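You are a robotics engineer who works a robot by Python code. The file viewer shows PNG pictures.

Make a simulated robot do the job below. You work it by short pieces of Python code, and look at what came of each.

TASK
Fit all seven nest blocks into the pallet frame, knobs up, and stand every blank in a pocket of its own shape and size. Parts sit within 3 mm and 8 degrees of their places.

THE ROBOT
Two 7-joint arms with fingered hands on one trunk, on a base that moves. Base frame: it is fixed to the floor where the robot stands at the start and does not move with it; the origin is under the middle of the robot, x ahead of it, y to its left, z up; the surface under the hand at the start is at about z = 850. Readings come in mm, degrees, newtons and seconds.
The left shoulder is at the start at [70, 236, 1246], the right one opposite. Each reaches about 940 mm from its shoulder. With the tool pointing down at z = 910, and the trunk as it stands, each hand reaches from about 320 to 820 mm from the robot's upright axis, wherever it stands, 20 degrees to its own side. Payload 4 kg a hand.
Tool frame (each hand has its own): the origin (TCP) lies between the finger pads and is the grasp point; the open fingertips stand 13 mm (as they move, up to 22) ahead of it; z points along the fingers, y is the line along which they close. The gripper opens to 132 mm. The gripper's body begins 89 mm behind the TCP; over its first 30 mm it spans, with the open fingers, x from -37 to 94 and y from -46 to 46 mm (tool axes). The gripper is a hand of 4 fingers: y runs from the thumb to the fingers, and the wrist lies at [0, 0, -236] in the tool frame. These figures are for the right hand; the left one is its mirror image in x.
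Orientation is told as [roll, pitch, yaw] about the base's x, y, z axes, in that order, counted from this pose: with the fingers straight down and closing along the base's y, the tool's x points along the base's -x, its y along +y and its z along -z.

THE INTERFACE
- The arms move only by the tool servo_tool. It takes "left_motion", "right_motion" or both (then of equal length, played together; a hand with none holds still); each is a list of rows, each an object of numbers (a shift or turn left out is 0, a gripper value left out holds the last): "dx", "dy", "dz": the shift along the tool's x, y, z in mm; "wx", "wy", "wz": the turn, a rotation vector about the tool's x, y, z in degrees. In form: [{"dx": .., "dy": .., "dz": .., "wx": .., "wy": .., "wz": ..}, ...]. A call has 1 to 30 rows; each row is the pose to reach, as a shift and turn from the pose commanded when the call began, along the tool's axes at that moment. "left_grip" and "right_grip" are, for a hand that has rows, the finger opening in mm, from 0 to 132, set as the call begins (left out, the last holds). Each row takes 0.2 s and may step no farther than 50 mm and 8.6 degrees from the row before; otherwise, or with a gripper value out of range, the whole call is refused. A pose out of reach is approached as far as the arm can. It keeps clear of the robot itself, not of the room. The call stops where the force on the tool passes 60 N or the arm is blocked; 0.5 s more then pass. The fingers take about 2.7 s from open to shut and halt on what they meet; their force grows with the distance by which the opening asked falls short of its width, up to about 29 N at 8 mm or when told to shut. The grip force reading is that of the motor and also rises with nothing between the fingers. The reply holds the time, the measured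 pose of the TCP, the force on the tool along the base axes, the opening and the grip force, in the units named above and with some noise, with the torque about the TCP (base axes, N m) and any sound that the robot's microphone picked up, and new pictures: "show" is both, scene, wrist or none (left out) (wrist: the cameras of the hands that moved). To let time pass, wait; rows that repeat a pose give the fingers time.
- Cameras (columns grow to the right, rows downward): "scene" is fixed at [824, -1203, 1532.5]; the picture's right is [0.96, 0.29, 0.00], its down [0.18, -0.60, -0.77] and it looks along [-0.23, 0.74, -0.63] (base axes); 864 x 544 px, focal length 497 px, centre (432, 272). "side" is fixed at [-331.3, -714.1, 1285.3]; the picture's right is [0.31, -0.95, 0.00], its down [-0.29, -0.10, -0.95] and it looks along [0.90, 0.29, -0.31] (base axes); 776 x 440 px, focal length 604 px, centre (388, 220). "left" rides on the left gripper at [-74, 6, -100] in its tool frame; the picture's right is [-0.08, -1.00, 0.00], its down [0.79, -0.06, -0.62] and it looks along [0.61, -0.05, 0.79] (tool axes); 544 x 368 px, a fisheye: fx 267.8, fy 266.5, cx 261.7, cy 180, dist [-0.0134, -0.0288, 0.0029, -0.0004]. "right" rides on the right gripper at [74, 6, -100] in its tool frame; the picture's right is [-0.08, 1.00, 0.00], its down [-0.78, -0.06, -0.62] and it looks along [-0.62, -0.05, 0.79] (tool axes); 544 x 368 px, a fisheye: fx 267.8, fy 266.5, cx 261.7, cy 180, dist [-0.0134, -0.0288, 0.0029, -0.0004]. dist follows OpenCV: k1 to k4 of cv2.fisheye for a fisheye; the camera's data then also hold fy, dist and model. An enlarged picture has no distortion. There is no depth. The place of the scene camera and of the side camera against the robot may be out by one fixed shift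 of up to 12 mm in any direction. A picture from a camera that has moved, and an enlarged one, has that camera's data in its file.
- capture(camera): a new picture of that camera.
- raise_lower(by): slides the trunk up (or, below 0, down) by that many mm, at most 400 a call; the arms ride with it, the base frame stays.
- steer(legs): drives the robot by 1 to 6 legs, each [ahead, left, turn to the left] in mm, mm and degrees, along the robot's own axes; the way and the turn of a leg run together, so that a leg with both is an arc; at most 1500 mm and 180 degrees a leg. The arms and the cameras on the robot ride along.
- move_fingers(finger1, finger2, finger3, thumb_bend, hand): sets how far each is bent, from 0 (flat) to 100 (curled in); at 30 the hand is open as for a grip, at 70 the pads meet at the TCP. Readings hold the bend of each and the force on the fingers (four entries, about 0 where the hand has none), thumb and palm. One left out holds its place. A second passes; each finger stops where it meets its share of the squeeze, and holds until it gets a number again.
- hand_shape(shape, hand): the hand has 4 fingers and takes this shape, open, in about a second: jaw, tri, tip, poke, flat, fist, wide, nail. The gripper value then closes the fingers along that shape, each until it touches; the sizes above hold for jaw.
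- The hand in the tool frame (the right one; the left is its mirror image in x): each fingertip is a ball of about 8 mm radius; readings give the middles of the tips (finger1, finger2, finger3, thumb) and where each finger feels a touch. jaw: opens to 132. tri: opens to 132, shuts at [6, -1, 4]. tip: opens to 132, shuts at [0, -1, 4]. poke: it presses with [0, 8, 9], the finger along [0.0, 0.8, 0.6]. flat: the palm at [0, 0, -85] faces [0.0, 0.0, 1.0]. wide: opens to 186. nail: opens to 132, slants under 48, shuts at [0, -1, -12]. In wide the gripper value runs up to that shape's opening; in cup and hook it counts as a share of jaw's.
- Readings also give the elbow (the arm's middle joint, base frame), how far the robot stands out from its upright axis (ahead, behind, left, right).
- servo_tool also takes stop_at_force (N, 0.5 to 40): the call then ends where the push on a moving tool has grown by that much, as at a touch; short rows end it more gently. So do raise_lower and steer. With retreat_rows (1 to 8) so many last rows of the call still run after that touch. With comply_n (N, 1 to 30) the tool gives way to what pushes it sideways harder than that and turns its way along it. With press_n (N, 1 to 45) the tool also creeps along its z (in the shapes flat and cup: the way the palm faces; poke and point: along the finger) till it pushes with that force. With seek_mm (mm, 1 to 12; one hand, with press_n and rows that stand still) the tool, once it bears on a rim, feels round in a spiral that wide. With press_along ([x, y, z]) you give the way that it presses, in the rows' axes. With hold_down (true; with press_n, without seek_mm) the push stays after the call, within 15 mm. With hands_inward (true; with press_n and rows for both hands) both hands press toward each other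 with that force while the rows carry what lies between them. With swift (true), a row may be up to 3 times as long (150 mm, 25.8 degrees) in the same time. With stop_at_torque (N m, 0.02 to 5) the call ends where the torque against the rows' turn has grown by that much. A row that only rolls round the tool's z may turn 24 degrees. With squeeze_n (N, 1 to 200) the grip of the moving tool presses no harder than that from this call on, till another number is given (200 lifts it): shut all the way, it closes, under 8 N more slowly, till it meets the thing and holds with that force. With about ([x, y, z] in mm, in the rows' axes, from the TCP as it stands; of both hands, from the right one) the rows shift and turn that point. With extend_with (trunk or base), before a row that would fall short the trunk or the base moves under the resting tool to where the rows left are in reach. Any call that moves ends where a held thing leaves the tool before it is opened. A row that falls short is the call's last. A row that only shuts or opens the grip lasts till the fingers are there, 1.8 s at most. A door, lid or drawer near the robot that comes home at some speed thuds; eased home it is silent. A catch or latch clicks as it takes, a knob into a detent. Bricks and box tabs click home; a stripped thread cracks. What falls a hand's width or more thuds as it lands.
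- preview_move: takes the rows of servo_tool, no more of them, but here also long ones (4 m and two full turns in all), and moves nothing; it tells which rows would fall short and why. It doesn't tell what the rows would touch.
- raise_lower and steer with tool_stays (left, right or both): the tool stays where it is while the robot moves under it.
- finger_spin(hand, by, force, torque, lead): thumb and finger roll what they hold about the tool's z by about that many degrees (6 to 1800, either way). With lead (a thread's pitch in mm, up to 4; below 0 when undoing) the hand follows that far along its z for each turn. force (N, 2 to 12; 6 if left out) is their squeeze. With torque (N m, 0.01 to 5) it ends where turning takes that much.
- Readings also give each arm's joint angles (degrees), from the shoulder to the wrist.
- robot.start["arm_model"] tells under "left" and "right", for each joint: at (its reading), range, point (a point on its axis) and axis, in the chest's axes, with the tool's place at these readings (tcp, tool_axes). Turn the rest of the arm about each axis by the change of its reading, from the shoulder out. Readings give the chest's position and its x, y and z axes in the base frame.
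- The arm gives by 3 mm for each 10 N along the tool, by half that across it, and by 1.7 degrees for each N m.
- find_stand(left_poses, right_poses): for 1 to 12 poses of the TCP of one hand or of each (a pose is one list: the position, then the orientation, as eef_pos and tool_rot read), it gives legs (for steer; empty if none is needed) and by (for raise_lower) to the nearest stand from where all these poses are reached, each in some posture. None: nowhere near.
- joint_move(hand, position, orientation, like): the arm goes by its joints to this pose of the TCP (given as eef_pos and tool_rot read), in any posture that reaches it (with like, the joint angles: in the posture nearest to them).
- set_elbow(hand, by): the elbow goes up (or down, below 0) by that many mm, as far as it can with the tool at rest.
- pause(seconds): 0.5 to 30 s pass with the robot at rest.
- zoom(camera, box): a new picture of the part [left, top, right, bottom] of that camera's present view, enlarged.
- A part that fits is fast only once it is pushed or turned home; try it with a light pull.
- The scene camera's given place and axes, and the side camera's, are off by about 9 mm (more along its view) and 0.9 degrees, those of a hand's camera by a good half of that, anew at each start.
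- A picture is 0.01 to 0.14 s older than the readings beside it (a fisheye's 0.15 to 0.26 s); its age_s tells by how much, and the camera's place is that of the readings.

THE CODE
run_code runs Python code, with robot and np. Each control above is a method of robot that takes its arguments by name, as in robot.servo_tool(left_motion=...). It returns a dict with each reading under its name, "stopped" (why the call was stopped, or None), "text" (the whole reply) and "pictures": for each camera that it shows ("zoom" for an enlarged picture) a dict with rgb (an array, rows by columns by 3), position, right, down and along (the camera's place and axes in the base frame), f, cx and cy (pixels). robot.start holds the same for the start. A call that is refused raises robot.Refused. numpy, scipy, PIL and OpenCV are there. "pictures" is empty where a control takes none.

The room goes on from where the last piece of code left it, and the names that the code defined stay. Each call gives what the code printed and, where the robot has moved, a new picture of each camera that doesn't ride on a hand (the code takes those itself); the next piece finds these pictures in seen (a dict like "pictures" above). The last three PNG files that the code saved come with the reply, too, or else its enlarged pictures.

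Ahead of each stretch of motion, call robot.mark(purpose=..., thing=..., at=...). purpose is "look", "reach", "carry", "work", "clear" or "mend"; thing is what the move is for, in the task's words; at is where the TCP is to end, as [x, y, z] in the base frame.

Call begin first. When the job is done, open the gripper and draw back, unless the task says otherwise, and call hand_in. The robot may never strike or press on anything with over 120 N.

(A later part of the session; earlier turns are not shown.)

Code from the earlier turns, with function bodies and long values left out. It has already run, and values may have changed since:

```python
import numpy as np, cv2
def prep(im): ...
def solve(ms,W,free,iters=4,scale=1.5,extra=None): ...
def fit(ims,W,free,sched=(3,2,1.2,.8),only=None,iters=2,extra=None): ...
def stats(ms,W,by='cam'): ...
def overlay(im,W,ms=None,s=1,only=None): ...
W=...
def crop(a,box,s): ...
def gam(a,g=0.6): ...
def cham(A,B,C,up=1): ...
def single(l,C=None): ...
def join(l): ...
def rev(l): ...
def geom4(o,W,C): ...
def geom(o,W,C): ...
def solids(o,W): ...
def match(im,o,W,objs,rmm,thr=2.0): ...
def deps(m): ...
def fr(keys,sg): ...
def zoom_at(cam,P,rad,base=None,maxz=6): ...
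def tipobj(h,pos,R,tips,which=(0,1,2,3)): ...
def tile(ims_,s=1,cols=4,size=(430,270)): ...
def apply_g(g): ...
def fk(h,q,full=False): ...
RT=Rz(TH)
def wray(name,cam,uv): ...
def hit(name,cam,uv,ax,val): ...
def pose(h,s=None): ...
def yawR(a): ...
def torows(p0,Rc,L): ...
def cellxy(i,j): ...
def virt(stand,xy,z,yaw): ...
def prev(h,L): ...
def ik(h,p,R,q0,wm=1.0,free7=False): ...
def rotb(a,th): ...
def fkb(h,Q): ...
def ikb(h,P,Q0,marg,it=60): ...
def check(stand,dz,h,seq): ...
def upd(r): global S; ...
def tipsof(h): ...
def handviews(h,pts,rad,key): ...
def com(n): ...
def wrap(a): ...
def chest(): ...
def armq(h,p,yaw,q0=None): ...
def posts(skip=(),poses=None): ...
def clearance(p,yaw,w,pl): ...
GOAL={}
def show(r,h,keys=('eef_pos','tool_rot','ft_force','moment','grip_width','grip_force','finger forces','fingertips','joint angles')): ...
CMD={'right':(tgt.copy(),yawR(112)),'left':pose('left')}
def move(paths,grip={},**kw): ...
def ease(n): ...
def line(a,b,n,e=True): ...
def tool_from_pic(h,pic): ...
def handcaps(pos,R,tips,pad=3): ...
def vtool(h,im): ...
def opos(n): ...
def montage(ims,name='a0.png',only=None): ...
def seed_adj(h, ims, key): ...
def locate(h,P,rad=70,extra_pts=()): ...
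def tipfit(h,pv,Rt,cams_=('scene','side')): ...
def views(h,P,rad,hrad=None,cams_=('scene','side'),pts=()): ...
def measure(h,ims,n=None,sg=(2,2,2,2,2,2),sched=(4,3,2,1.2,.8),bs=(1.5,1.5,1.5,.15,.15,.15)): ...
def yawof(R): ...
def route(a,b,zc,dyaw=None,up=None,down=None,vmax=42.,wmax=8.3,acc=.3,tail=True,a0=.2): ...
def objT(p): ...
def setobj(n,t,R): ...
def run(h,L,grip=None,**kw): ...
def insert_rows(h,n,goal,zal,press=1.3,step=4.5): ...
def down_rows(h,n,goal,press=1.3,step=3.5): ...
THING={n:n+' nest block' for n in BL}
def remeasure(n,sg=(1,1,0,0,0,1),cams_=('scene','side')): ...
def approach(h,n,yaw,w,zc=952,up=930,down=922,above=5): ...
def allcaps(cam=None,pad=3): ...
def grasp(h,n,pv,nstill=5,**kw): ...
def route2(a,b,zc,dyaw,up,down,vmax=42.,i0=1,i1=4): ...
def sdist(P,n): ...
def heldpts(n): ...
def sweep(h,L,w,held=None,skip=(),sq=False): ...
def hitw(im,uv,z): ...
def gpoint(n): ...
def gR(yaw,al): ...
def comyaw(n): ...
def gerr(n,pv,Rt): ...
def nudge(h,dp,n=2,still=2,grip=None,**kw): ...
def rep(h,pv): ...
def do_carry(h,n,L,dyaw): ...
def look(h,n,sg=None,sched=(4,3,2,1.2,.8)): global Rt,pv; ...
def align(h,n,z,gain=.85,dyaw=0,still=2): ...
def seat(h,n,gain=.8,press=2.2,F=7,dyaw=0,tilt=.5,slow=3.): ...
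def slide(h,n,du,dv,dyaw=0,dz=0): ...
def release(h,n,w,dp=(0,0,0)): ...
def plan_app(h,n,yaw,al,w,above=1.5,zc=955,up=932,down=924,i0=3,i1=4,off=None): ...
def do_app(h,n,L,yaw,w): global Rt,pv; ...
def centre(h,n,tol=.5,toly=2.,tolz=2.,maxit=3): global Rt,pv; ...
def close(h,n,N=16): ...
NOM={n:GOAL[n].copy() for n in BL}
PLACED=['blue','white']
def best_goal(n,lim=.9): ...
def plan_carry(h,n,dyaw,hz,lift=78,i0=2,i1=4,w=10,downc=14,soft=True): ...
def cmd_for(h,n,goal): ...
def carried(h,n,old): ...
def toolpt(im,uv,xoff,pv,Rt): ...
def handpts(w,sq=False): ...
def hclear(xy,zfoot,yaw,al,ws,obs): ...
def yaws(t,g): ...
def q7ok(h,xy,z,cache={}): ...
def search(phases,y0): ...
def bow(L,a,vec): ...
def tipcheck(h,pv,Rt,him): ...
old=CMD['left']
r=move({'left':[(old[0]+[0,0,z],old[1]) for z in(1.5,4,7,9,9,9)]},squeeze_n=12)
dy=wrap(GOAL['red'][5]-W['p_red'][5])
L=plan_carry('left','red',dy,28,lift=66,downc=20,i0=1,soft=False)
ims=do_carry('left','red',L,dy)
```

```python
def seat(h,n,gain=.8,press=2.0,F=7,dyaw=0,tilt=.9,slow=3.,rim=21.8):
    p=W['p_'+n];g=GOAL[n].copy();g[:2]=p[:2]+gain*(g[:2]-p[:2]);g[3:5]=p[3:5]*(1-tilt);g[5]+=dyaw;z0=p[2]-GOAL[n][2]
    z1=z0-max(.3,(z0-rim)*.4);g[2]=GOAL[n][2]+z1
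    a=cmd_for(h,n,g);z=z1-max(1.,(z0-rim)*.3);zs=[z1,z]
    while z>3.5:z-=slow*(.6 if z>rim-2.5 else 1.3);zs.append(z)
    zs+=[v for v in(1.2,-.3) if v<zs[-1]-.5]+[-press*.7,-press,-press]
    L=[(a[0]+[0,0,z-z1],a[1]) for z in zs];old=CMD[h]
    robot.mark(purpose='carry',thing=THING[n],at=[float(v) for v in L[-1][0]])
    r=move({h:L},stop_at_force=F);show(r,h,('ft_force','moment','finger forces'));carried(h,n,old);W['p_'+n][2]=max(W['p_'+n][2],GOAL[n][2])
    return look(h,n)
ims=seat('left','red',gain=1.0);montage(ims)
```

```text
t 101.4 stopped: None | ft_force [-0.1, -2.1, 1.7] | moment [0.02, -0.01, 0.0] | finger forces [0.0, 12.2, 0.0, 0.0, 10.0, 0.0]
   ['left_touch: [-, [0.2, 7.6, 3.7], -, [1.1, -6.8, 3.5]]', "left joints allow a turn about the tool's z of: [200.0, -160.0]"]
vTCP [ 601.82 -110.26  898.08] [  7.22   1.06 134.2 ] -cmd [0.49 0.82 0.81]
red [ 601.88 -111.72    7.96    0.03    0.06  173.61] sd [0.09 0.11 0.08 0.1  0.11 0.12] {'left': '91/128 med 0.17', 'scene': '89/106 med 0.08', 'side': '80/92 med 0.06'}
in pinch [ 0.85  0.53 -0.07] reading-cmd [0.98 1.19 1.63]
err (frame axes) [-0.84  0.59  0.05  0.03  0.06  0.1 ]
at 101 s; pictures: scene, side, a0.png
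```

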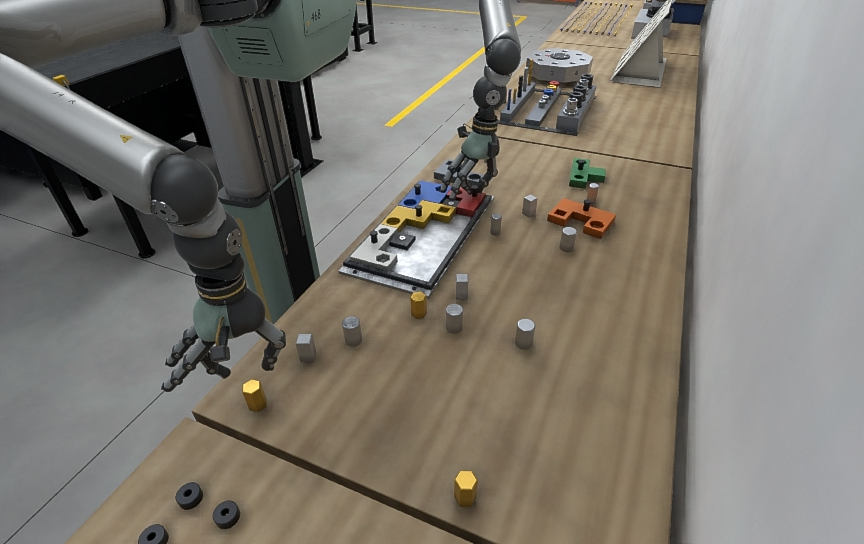

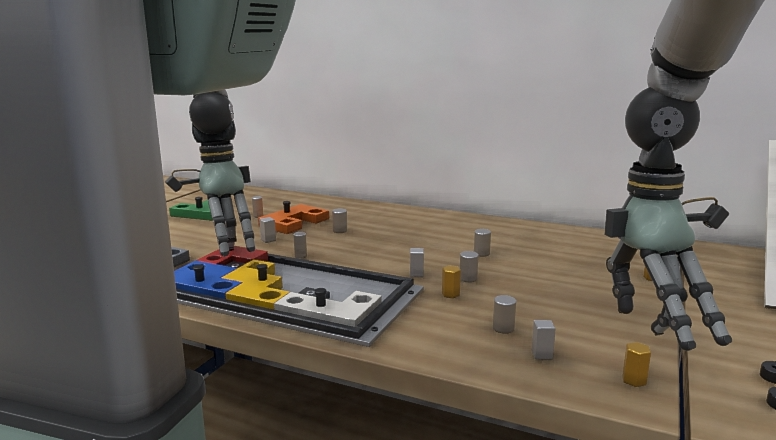

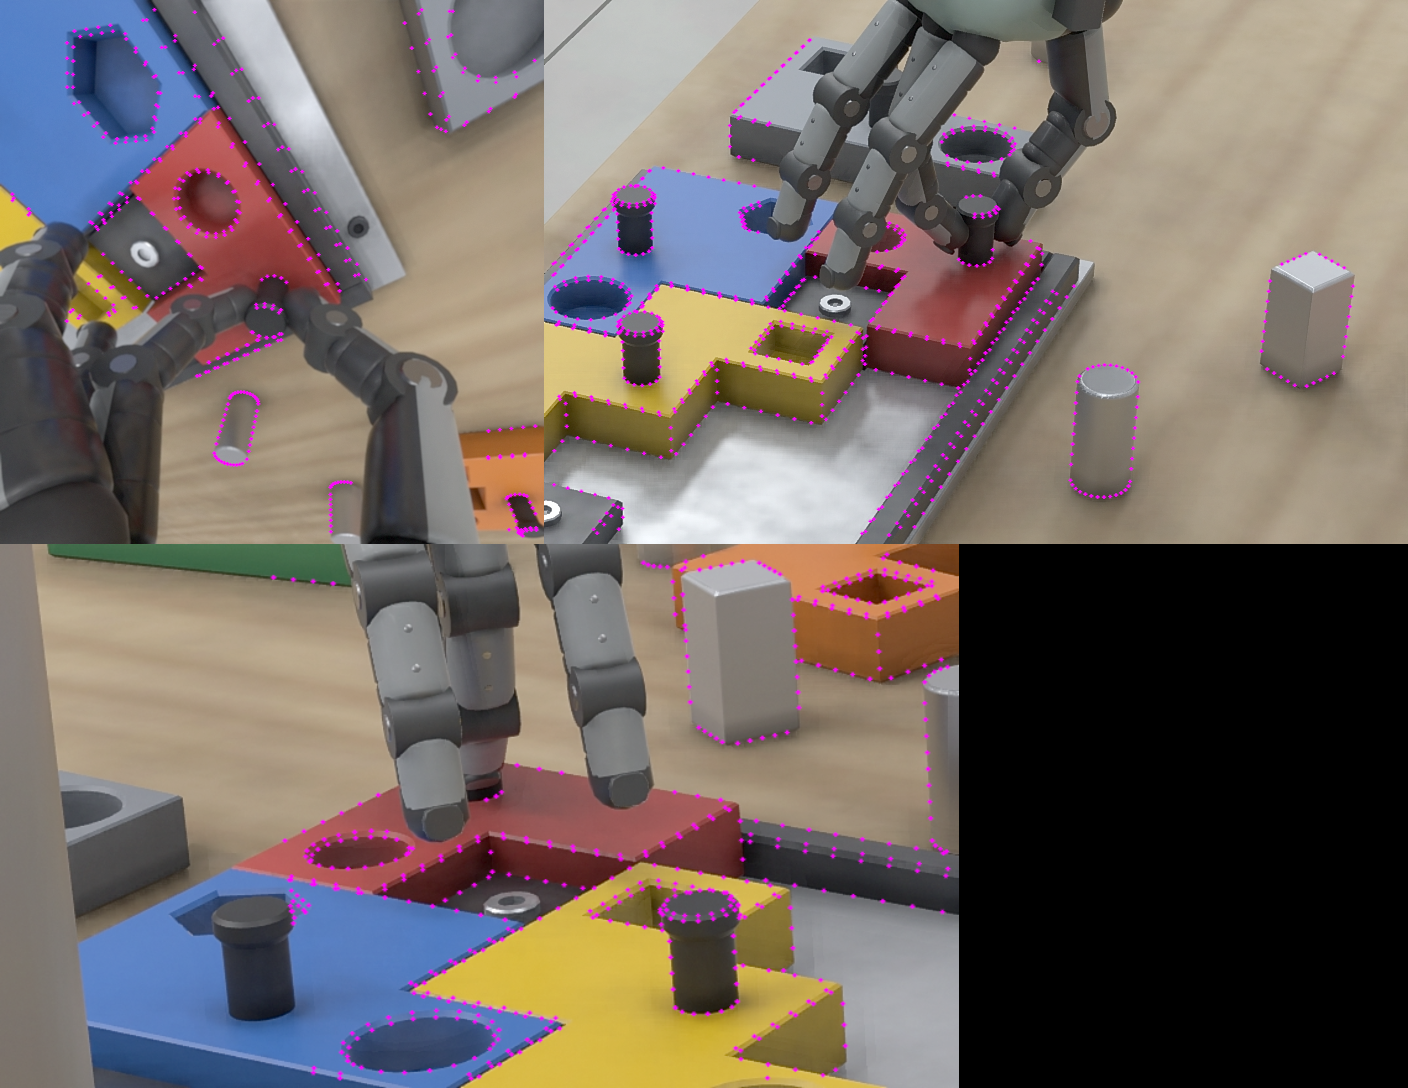

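```python
def release(h,n,w,dp=(0,0,1.0)):
    robot.mark(purpose='clear',thing=THING[n],at=[float(v) for v in CMD[h][0]+[0,0,40]])
    b=(CMD[h][0]+dp,CMD[h][1]);r=move({h:[b]*4},{h:w});show(r,h,('ft_force','grip_width','finger forces'))
    if r[h+'_grip_width']<w-6:r=upd(robot.pause(seconds=.5));show(r,h,('ft_force','grip_width','finger forces'))
    return r
r=release('left','red',30);PLACED.append('red');W['p_red'][2:5]=[W['frm'][3],0,0]
OFFL=np.array([.4,1.,-.8])
yaw=comyaw('orange')+360;print(yaw);L=plan_app('left','orange',yaw,6,30,above=2)
ims=do_app('left','orange',L,yaw,None);l=remeasure('red');montage(ims+l[:1])
```

```text
t 102.7 stopped: None | ft_force [0.3, 0.7, 0.1] | grip_width 31.0 | finger forces [0.0, 0.0, 0.0, 0.0, 0.0, 0.0]
   ["left joints allow a turn about the tool's z of: [200.0, -160.0]"]
158.909142890174
rows 15 turn 25 [(2.8, 'red', 'hand', 0), (5.1, 'orange', 'hand', 13), (12.9, 'frame', 'hand', 0), (23.2, 'c2', 'hand', 13)] every row is in reach
t 106.4 stopped: None | eef_pos [878.8, -89.0, 891.8] | ft_force [0.7, 0.3, 0.6] | grip_width 30.9 | joint angles [76.2, 1.0, -126.8, 20.0, -60.3, 33.7, 10.4]
   ["left joints allow a turn about the tool's z of: [210.0, -160.0]"]
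visual TCP [879.17 -89.19 891.97] [  5.63  -0.4  159.03] minus cmd [ 1.8   2.55 -1.12] {'left': '168/241 med 0.10'}
in pinch [-0.71  1.8   1.87]
red now [ 601.98 -111.73    7.91    0.      0.    173.48] vs goal [-0.68  0.67  0.    0.    0.   -0.04] {'scene': '157/173 med 0.07', 'side': '113/144 med 0.06'}
at 106 s; pictures: scene, side, a0.png
```

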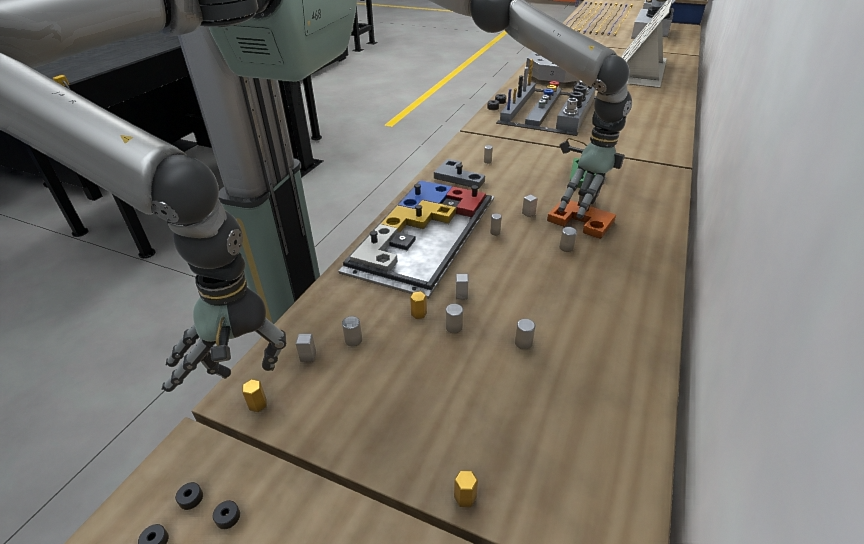

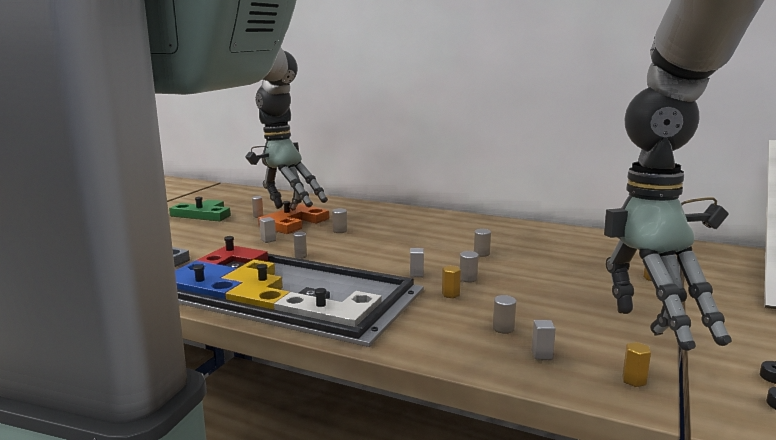

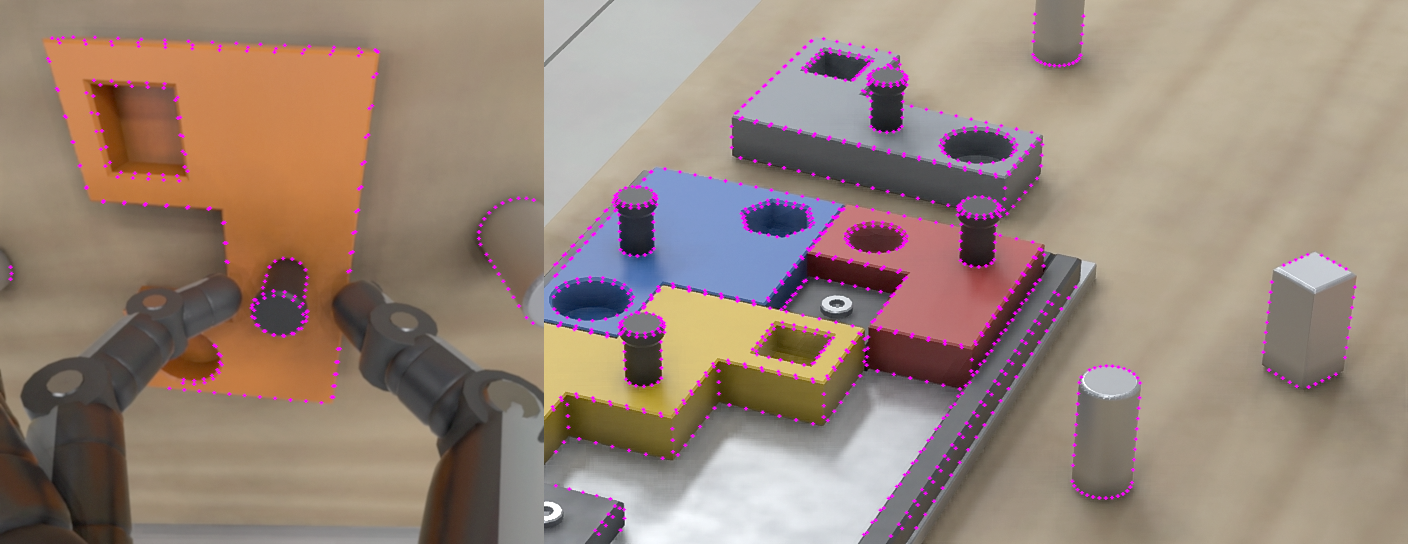

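```python
if centre('left','orange',tol=.6,tolz=1.5,toly=1.7):
    ims=close('left','orange');montage(ims)
    best_goal('orange');dy=wrap(GOAL['orange'][5]-W['p_orange'][5]);L=plan_carry('left','orange',dy,28.5,lift=80,downc=22,i0=4)
```

```text
visual TCP [876.53 -89.62 891.21] [  5.67  -0.4  158.96] minus cmd [ 0.18  3.23 -0.52] {'left': '181/243 med 0.11'}
in pinch [1.59 0.53 0.96]
visual TCP [877.21 -91.46 890.88] [  5.8   -0.38 158.96] minus cmd [-0.1   2.23 -0.11] {'left': '178/244 med 0.12'}
in pinch [ 0.3  -0.92  0.5 ]
t 109.2 stopped: None | ft_force [-0.3, 0.3, -0.3] | grip_width 12.8 | grip_force 16.4 | finger forces [0.0, 11.2, 0.0, 0.0, 11.2, 0.0] | fingertips [[-23.0, 99.0, -8.6], [0.3, 11.8, 5.3], [22.8, 98.7, -8.7], [-0.2, -15.4, 3.0]]
   ['left_touch: [-, [1.6, 7.4, 3.6], -, [-0.7, -9.0, 3.5]]', "left joints allow a turn about the tool's z of: [210.0, -160.0]"]
vTCP [877.07 -91.16 890.93] [  5.86  -0.44 158.96] -cmd [-0.23  2.53 -0.05]
orange [877.84 -91.16   0.06   0.03   0.01 -18.47] sd [0.08 0.09 0.07 0.07 0.05 0.07] {'left': '128/184 med 0.15', 'scene': '175/214 med 0.06', 'side': '145/199 med 0.06'}
in pinch [ 0.57 -0.65  0.52] reading-cmd [ 0.09  1.69 -0.58]
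err (frame axes) [317.11 282.37  -7.85   0.03   0.01  78.02]
orange goal offset 0.15 -0.3 min gap 0.21
rows 20 turn -78 [(6.7, 'white', 'held', 18), (6.9, 'yellow', 'held', 18), (16.7, 'frame', 'held', 18), (21.7, 'c4', 'hand', 0)] every row is in reach
at 109 s; pictures: scene, side, a0.png
```

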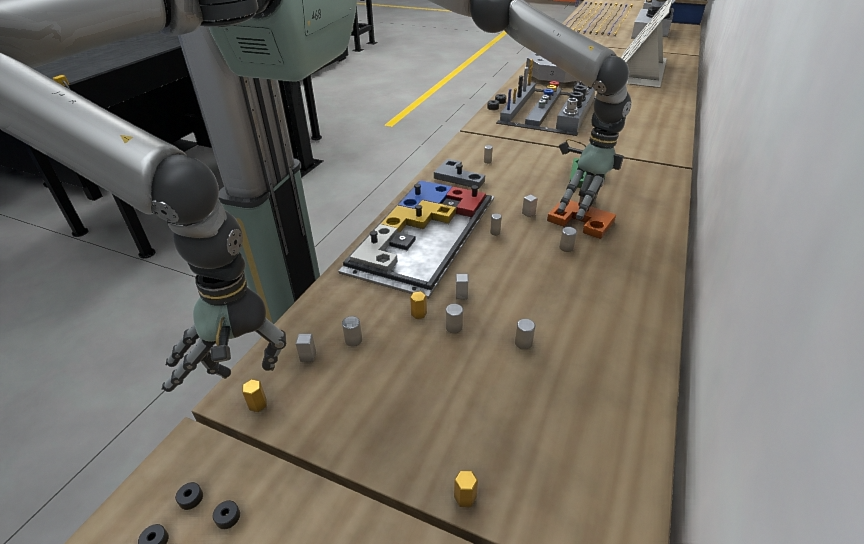

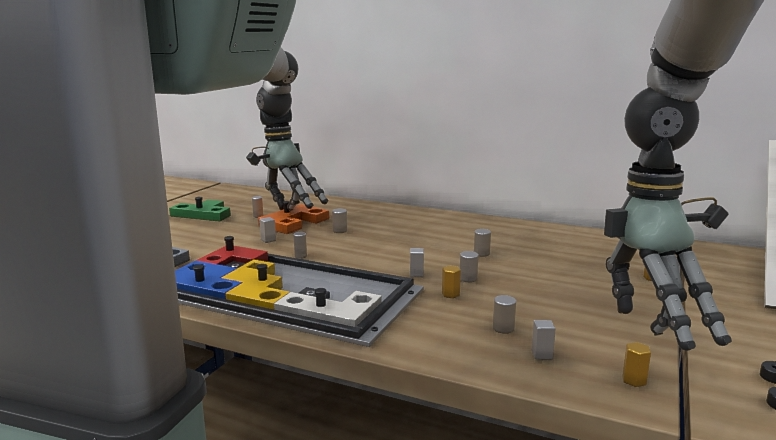

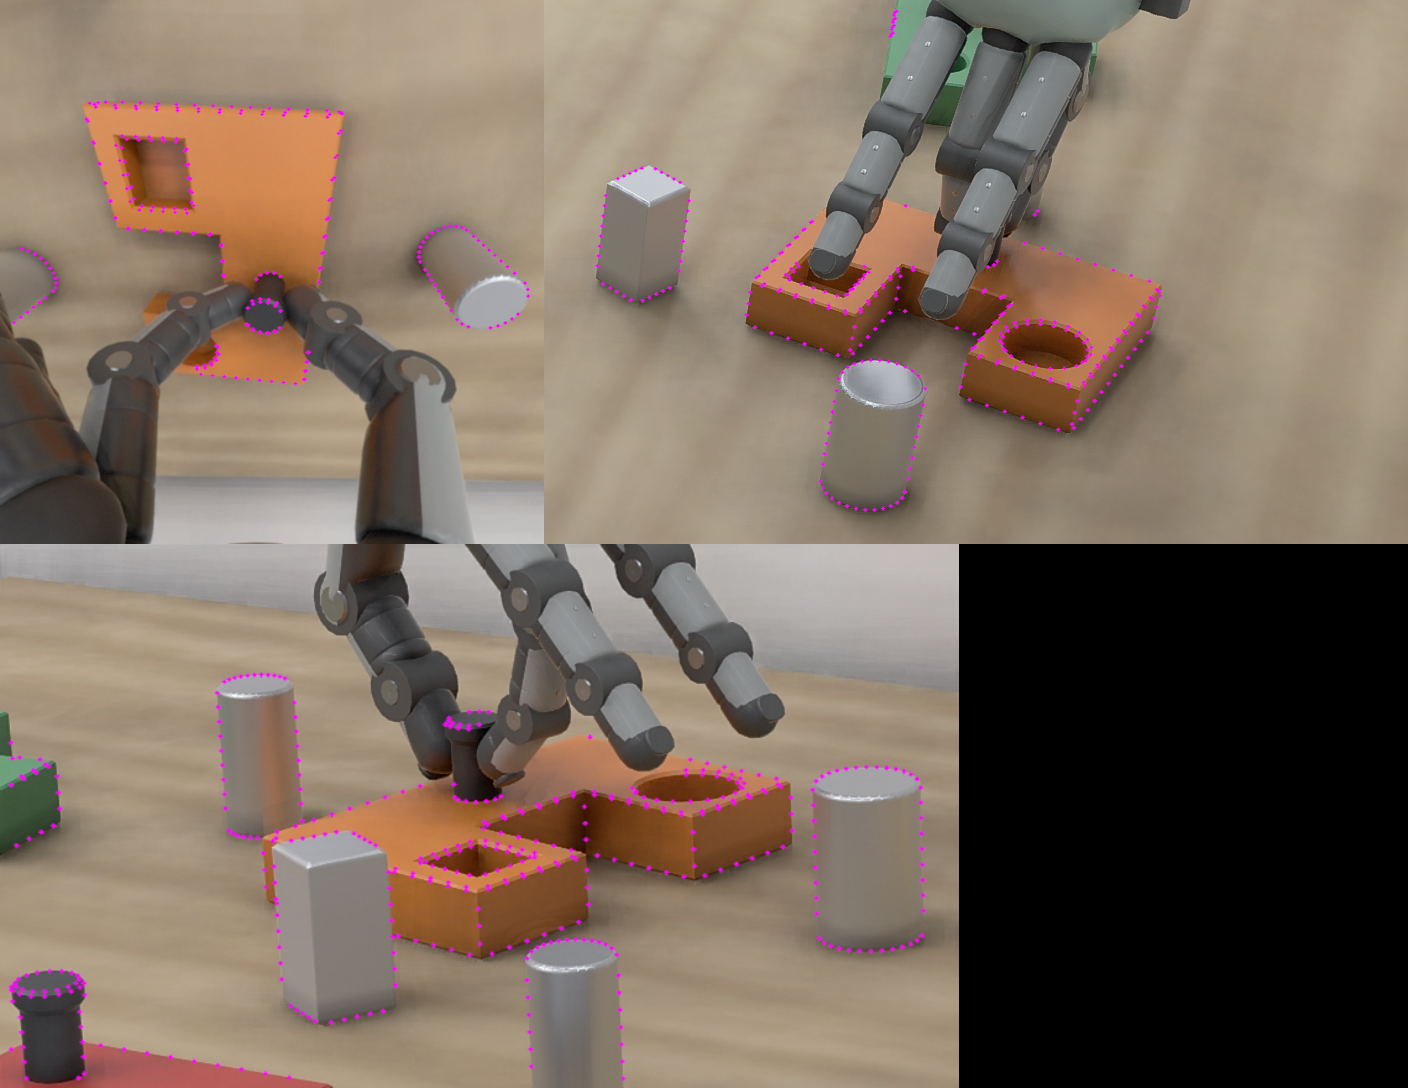

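```python
def plan_carry(h,n,dyaw,hz,lift=78,i0=2,i1=4,w=10,downc=14,pre=(.5,2.5,6),bowv=None,up=None):
    hov=GOAL[n]+[0,0,hz,0,0,0];b=cmd_for(h,n,hov);zc=CMD[h][0][2]+lift
    a=CMD[h];pre=[(a[0]+[0,0,z],a[1]) for z in pre]
    L=pre+route2(pre[-1] if pre else a,b,zc,dyaw,zc-18 if up is None else up,b[0][2]+downc,i0=max(0,i0-len(pre)),i1=i1,vmax=42 if bowv is None else 38)
    if bowv is not None:L=bow(L,a,bowv)
    print('rows',len(L),'turn',round(dyaw),sweep(h,L,w,n,sq=True),prev(h,L[:30]).split('\n')[0]);return L
GOAL['orange'][:2]=NOM['orange'][:2]+(RT@[0.1,-.35,0])[:2]
L=plan_carry('left','orange',dy,28.5,lift=80,downc=22,i0=5)
ims=do_carry('left','orange',L,dy);montage(ims)
```

```text
rows 22 turn -78 [(6.7, 'white', 'held', 20), (6.9, 'yellow', 'held', 20), (16.7, 'frame', 'held', 20), (21.4, 'c4', 'hand', 0)] every row is in reach
t 114.6 stopped: None | eef_pos [531.0, -336.5, 928.0] | tool_rot [6.3, 0.0, 80.9] | ft_force [-0.1, 0.3, -3.0] | grip_width 11.5 | finger forces [0.1, 14.1, 0.0, 0.0, 13.5, 0.0] | fingertips [[-23.4, 78.0, 4.2], [0.3, 11.8, 5.3], [22.6, 79.8, 4.0], [0.6, -13.4, 3.5]] | joint angles [82.5, -4.2, -112.7, 98.8, -68.7, -4.6, 3.4]
   ['left_touch: [-, [1.3, 8.2, 2.4], -, [0.9, -6.9, 3.2]]', "left joints allow a turn about the tool's z of: [190.0, -170.0]"]
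vTCP [ 531.7  -336.3   927.67] [ 6.18  0.02 80.95] -cmd [0.7  1.69 0.33]
orange [ 532.27 -337.61   37.56    0.02   -2.08  -95.36] sd [0.06 0.06 0.06 0.04 0.07 0.06] {'left': '125/182 med 0.17', 'scene': '167/194 med 0.06', 'side': '163/201 med 0.06'}
in pinch [ 1.23  0.21 -0.13] reading-cmd [0.   1.5  0.66]
err (frame axes) [ 1.51 -1.22 29.65  0.02 -2.08  1.13]
at 115 s; pictures: scene, side, a0.png
```

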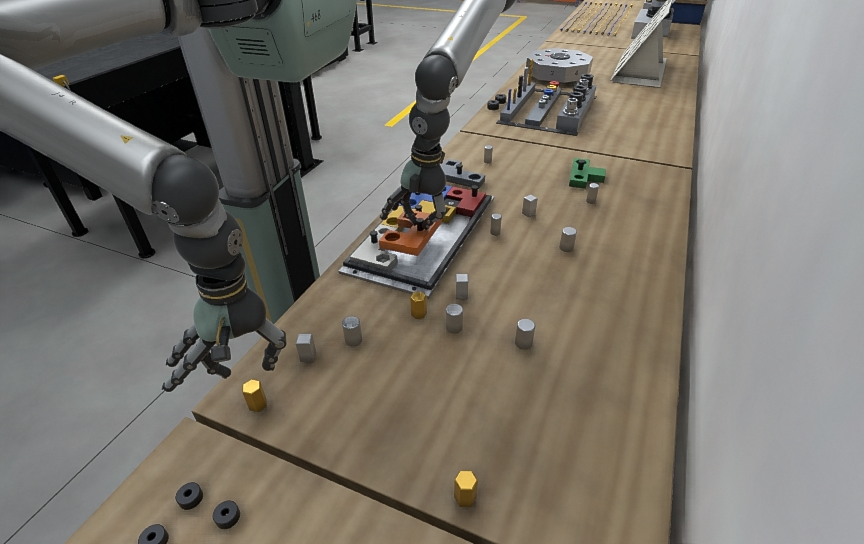

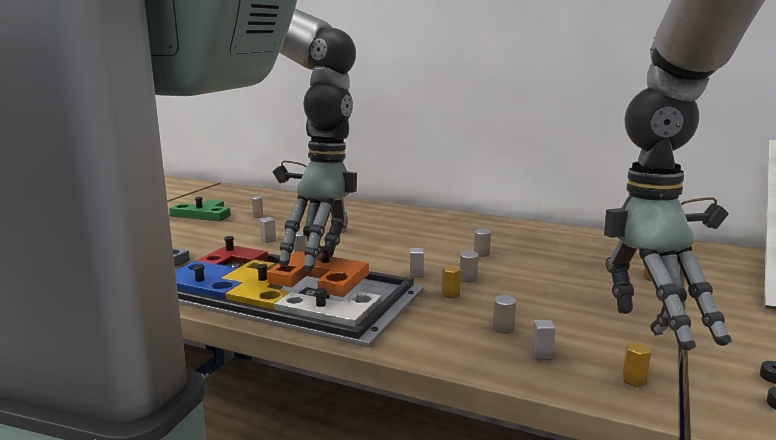

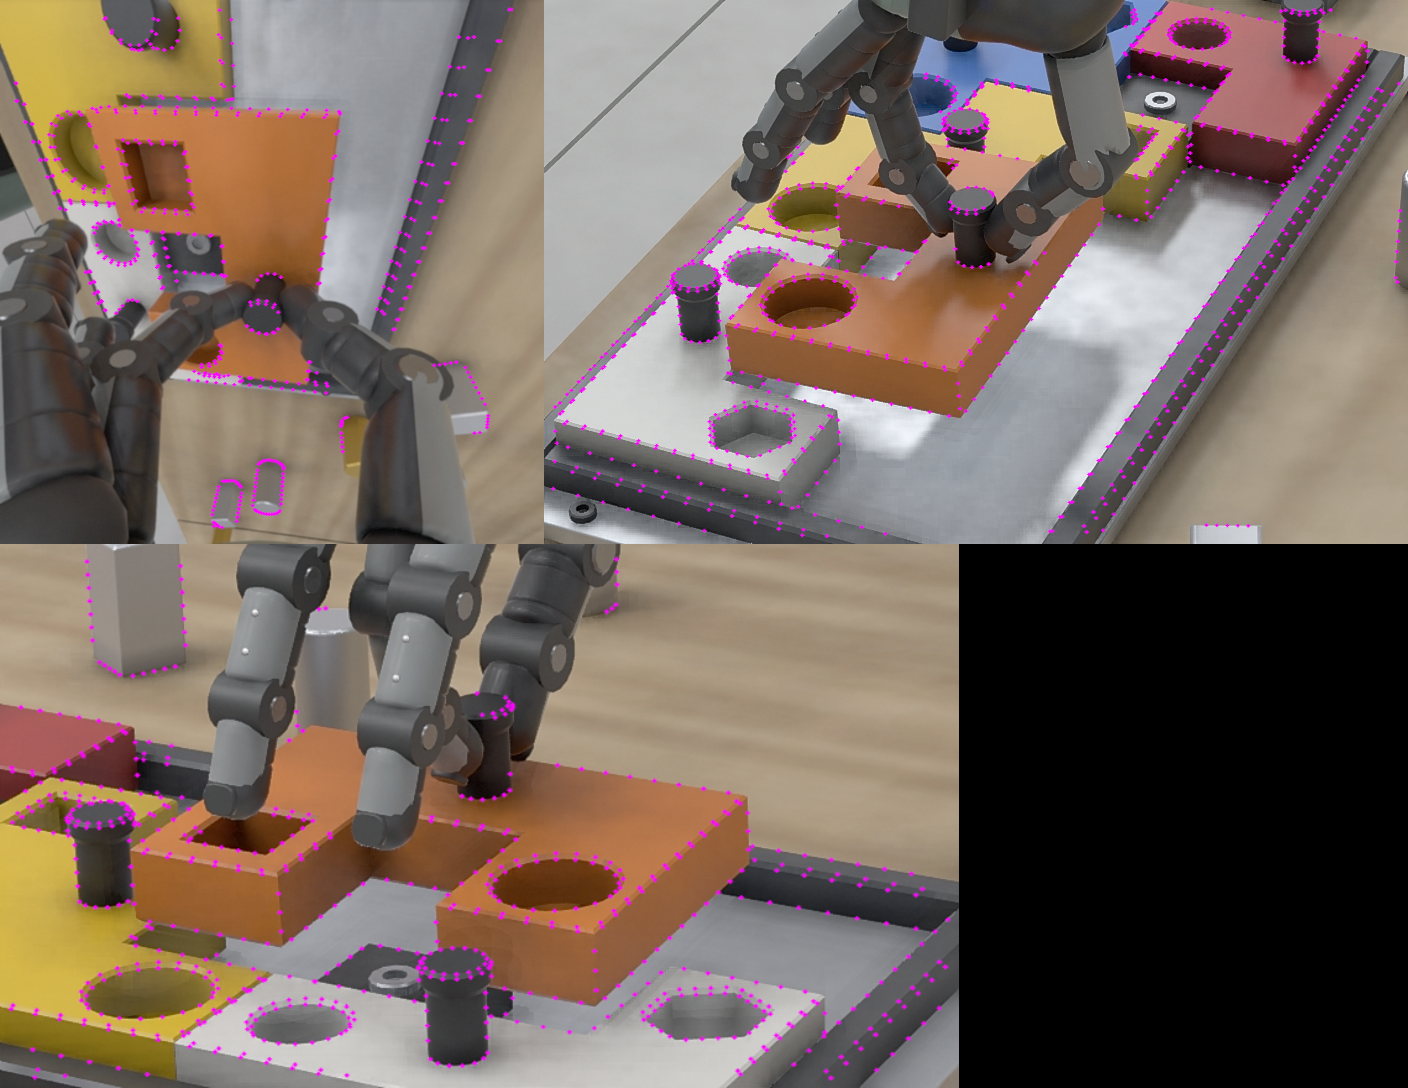

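```python
def align(h,n,z,gain=.85,dyaw=0,still=2,**kw):
    g=GOAL[n].copy();p=W['p_'+n];g[:2]=p[:2]+gain*(g[:2]-p[:2]);g[2]+=z;g[5]+=dyaw
    b=cmd_for(h,n,g);old=CMD[h];r=move({h:line(old,b,2,False)+[b]*still},**kw);show(r,h,('ft_force','finger forces'));carried(h,n,old)
    if r['stopped']:raise RuntimeError(r['stopped'])
    return look(h,n)
ims=align('left','orange',24.3,dyaw=-.2,squeeze_n=14.5)
```

```text
t 115.5 stopped: None | ft_force [0.1, -0.5, -2.9] | finger forces [0.0, 13.2, 0.0, 0.1, 12.5, 0.1]
   ['left_touch: [-, [0.9, 7.7, 2.4], -, [0.9, -8.4, 3.0]]', "left joints allow a turn about the tool's z of: [190.0, -170.0]"]
vTCP [ 532.44 -335.28  922.12] [ 7.95  0.4  79.74] -cmd [1.09 1.55 0.15]
orange [ 531.01 -336.58   31.73    0.02    0.26  -96.65] sd [0.07 0.07 0.06 0.04 0.07 0.06] {'left': '97/178 med 0.23', 'scene': '159/192 med 0.08', 'side': '167/205 med 0.06'}
in pinch [1.29 0.5  0.21] reading-cmd [0.25 0.73 0.92]
err (frame axes) [ 0.14 -0.33 23.82  0.02  0.26 -0.16]
at 116 s; pictures: scene, side, 544_zoom.png, 546_zoom.png, 548_zoom.png
```

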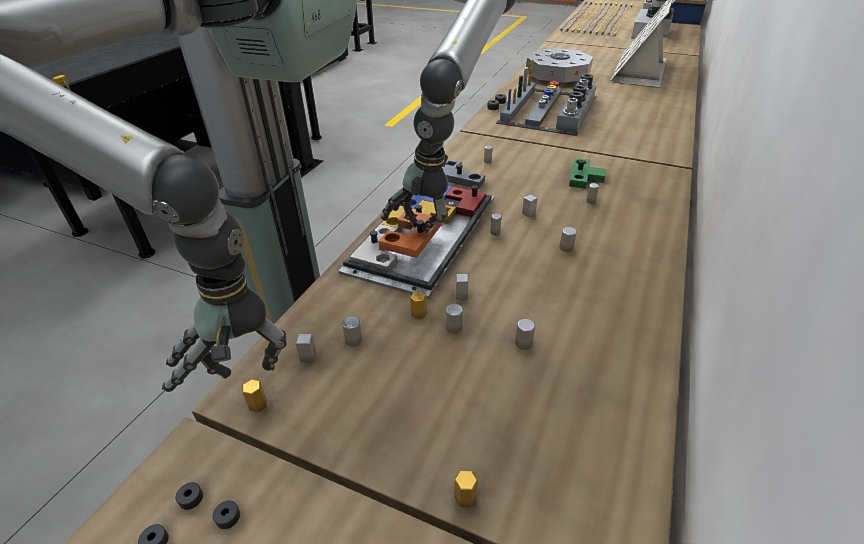

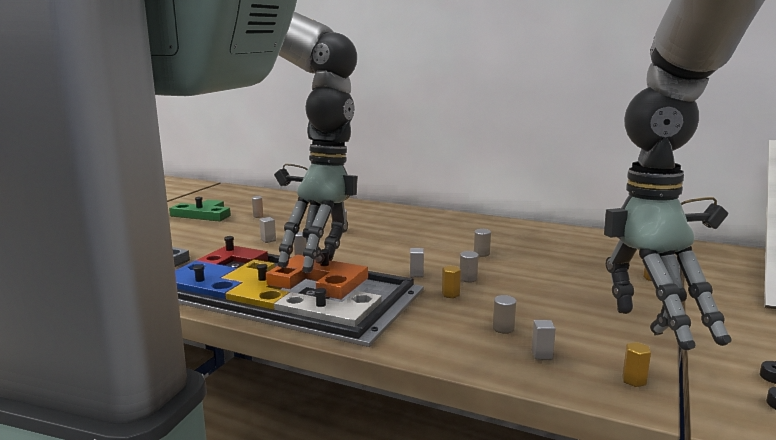

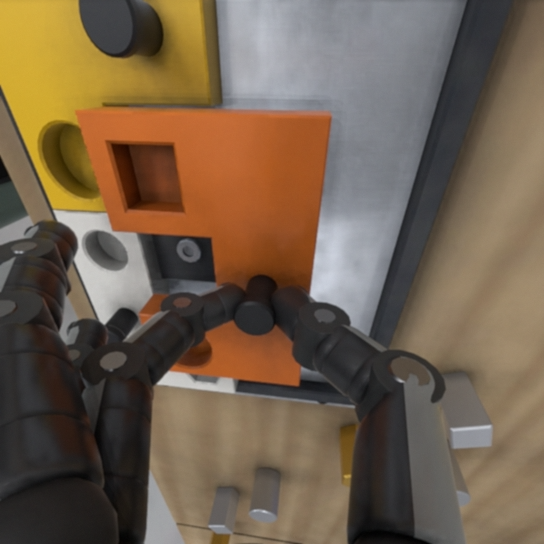

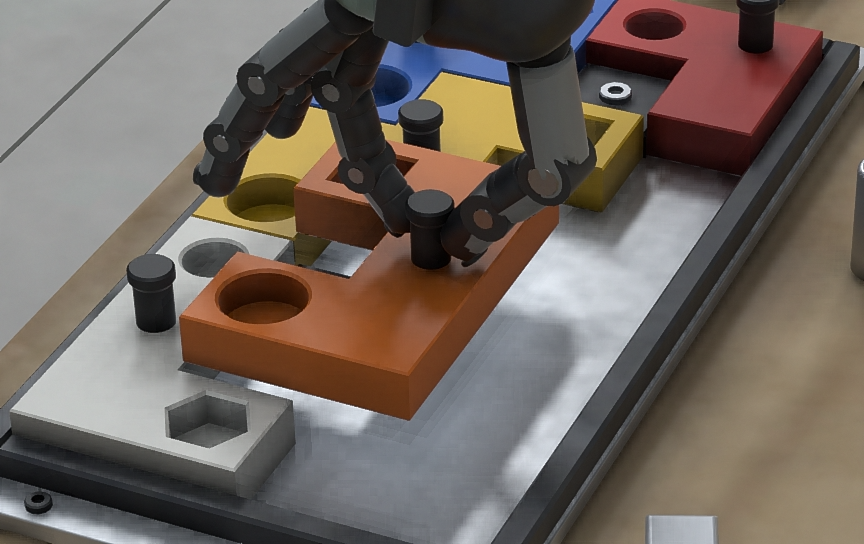

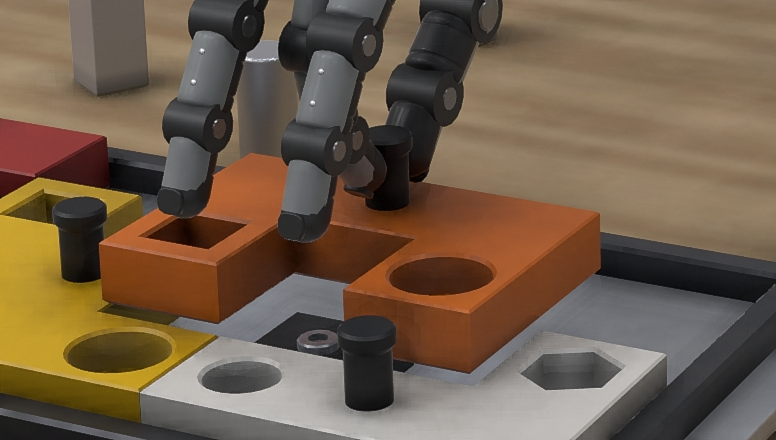

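```python
ims=seat('left','orange',gain=.8,tilt=0,dyaw=-.1,slow=3.5,F=8);montage(ims)
```

```text
t 118.3 stopped: stopped in row 11 (left hand): the force on the tool changed by as much as was asked; the commanded pose now lies on the row's line, as far along as the tool got | ft_force [-0.4, 0.2, -1.9] | moment [0.01, -0.06, 0.03] | finger forces [0.0, 14.1, 0.0, 0.0, 12.8, 0.0]
   ['left_touch: [-, [0.6, 7.4, 3.3], -, [1.0, -8.1, 4.2]]', "left joints allow a turn about the tool's z of: [190.0, -180.0]", "stopped in row 11 (left hand): the force on the tool changed by as much as was asked; the commanded pose now lies on the row's line, as far along as the tool got"]
vTCP [ 532.68 -335.26  898.12] [ 8.36  0.49 79.77] -cmd [-0.82  1.54 -1.38]
orange [ 531.79 -336.72    8.01    0.04   -0.02  -96.53] sd [0.06 0.07 0.06 0.05 0.08 0.06] {'left': '118/169 med 0.21', 'scene': '157/176 med 0.07', 'side': '115/153 med 0.06'}
in pinch [ 1.39  0.13 -0.12] reading-cmd [0. 0. 0.]
err (frame axes) [ 0.93 -0.39  0.1   0.04 -0.02 -0.05]
at 118 s; pictures: scene, side, a0.png
```

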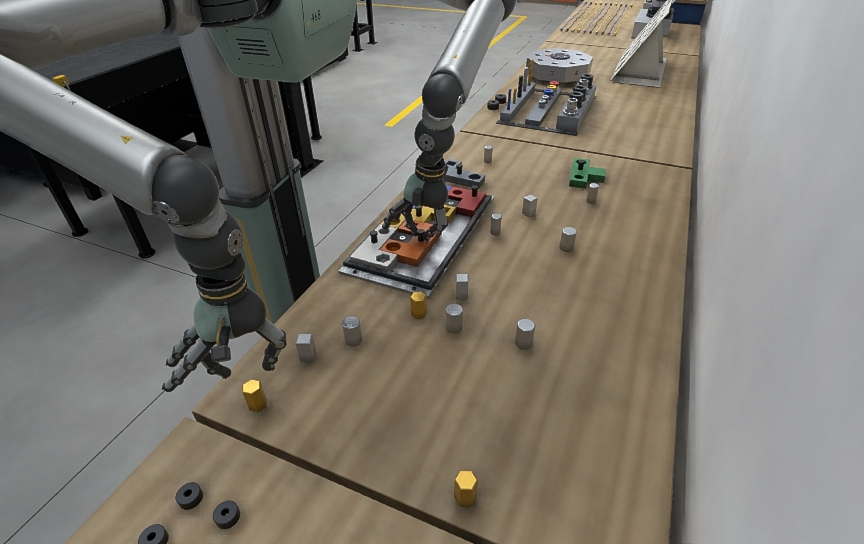

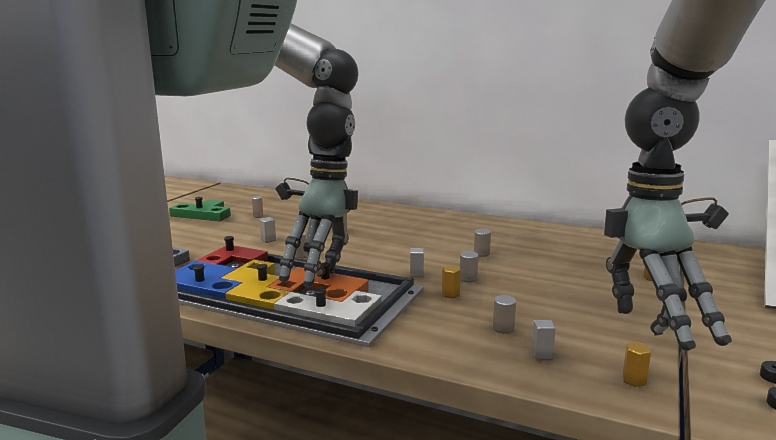

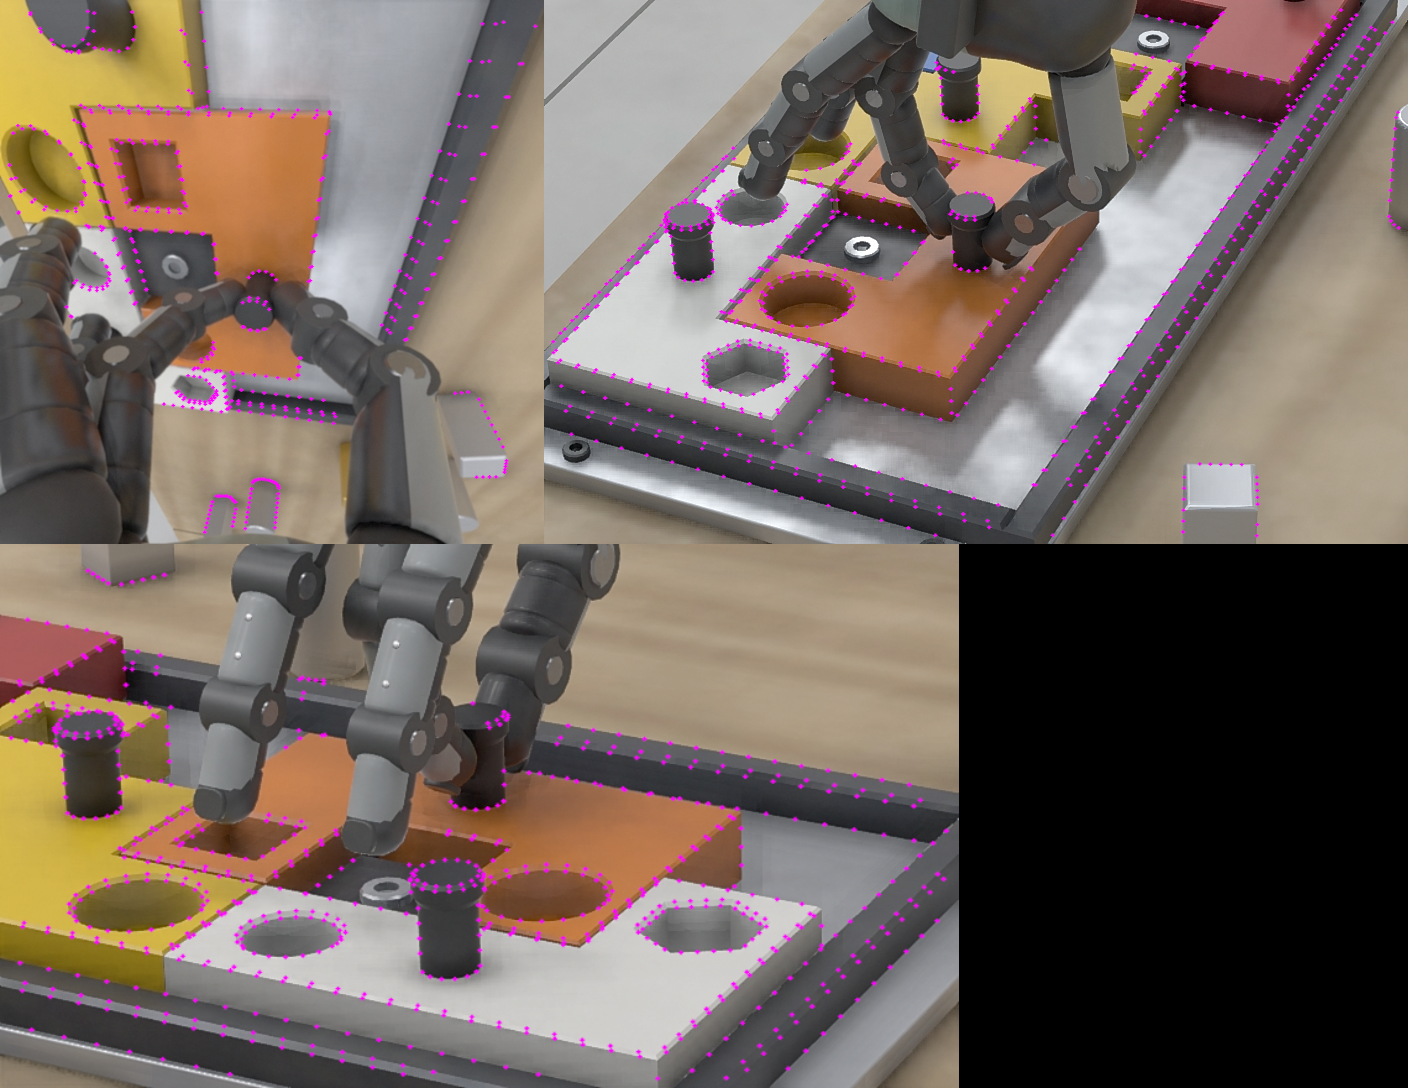

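```python
ims=slide('left','orange',-2.6,0.2,dz=0)
```

```text
t 119.3 stopped: None | ft_force [2.1, -0.5, -0.9]
   ['left_touch: [-, [0.9, 7.2, 3.6], -, [1.0, -7.3, 4.7]]', "left joints allow a turn about the tool's z of: [190.0, -180.0]"]
vTCP [ 531.2  -334.85  898.23] [ 8.24  0.47 79.81] -cmd [ 0.26  1.45 -1.27]
orange [ 530.43 -336.45    7.96    0.03    0.02  -96.42] sd [0.06 0.07 0.07 0.05 0.08 0.06] {'left': '122/171 med 0.14', 'scene': '160/179 med 0.06', 'side': '108/147 med 0.04'}
in pinch [ 1.49 -0.05  0.01] reading-cmd [ 0.26  0.71 -0.9 ]
err (frame axes) [-0.45 -0.27  0.05  0.03  0.02  0.06]
at 119 s; pictures: scene, side, 560_zoom.png, 562_zoom.png, 564_zoom.png
```

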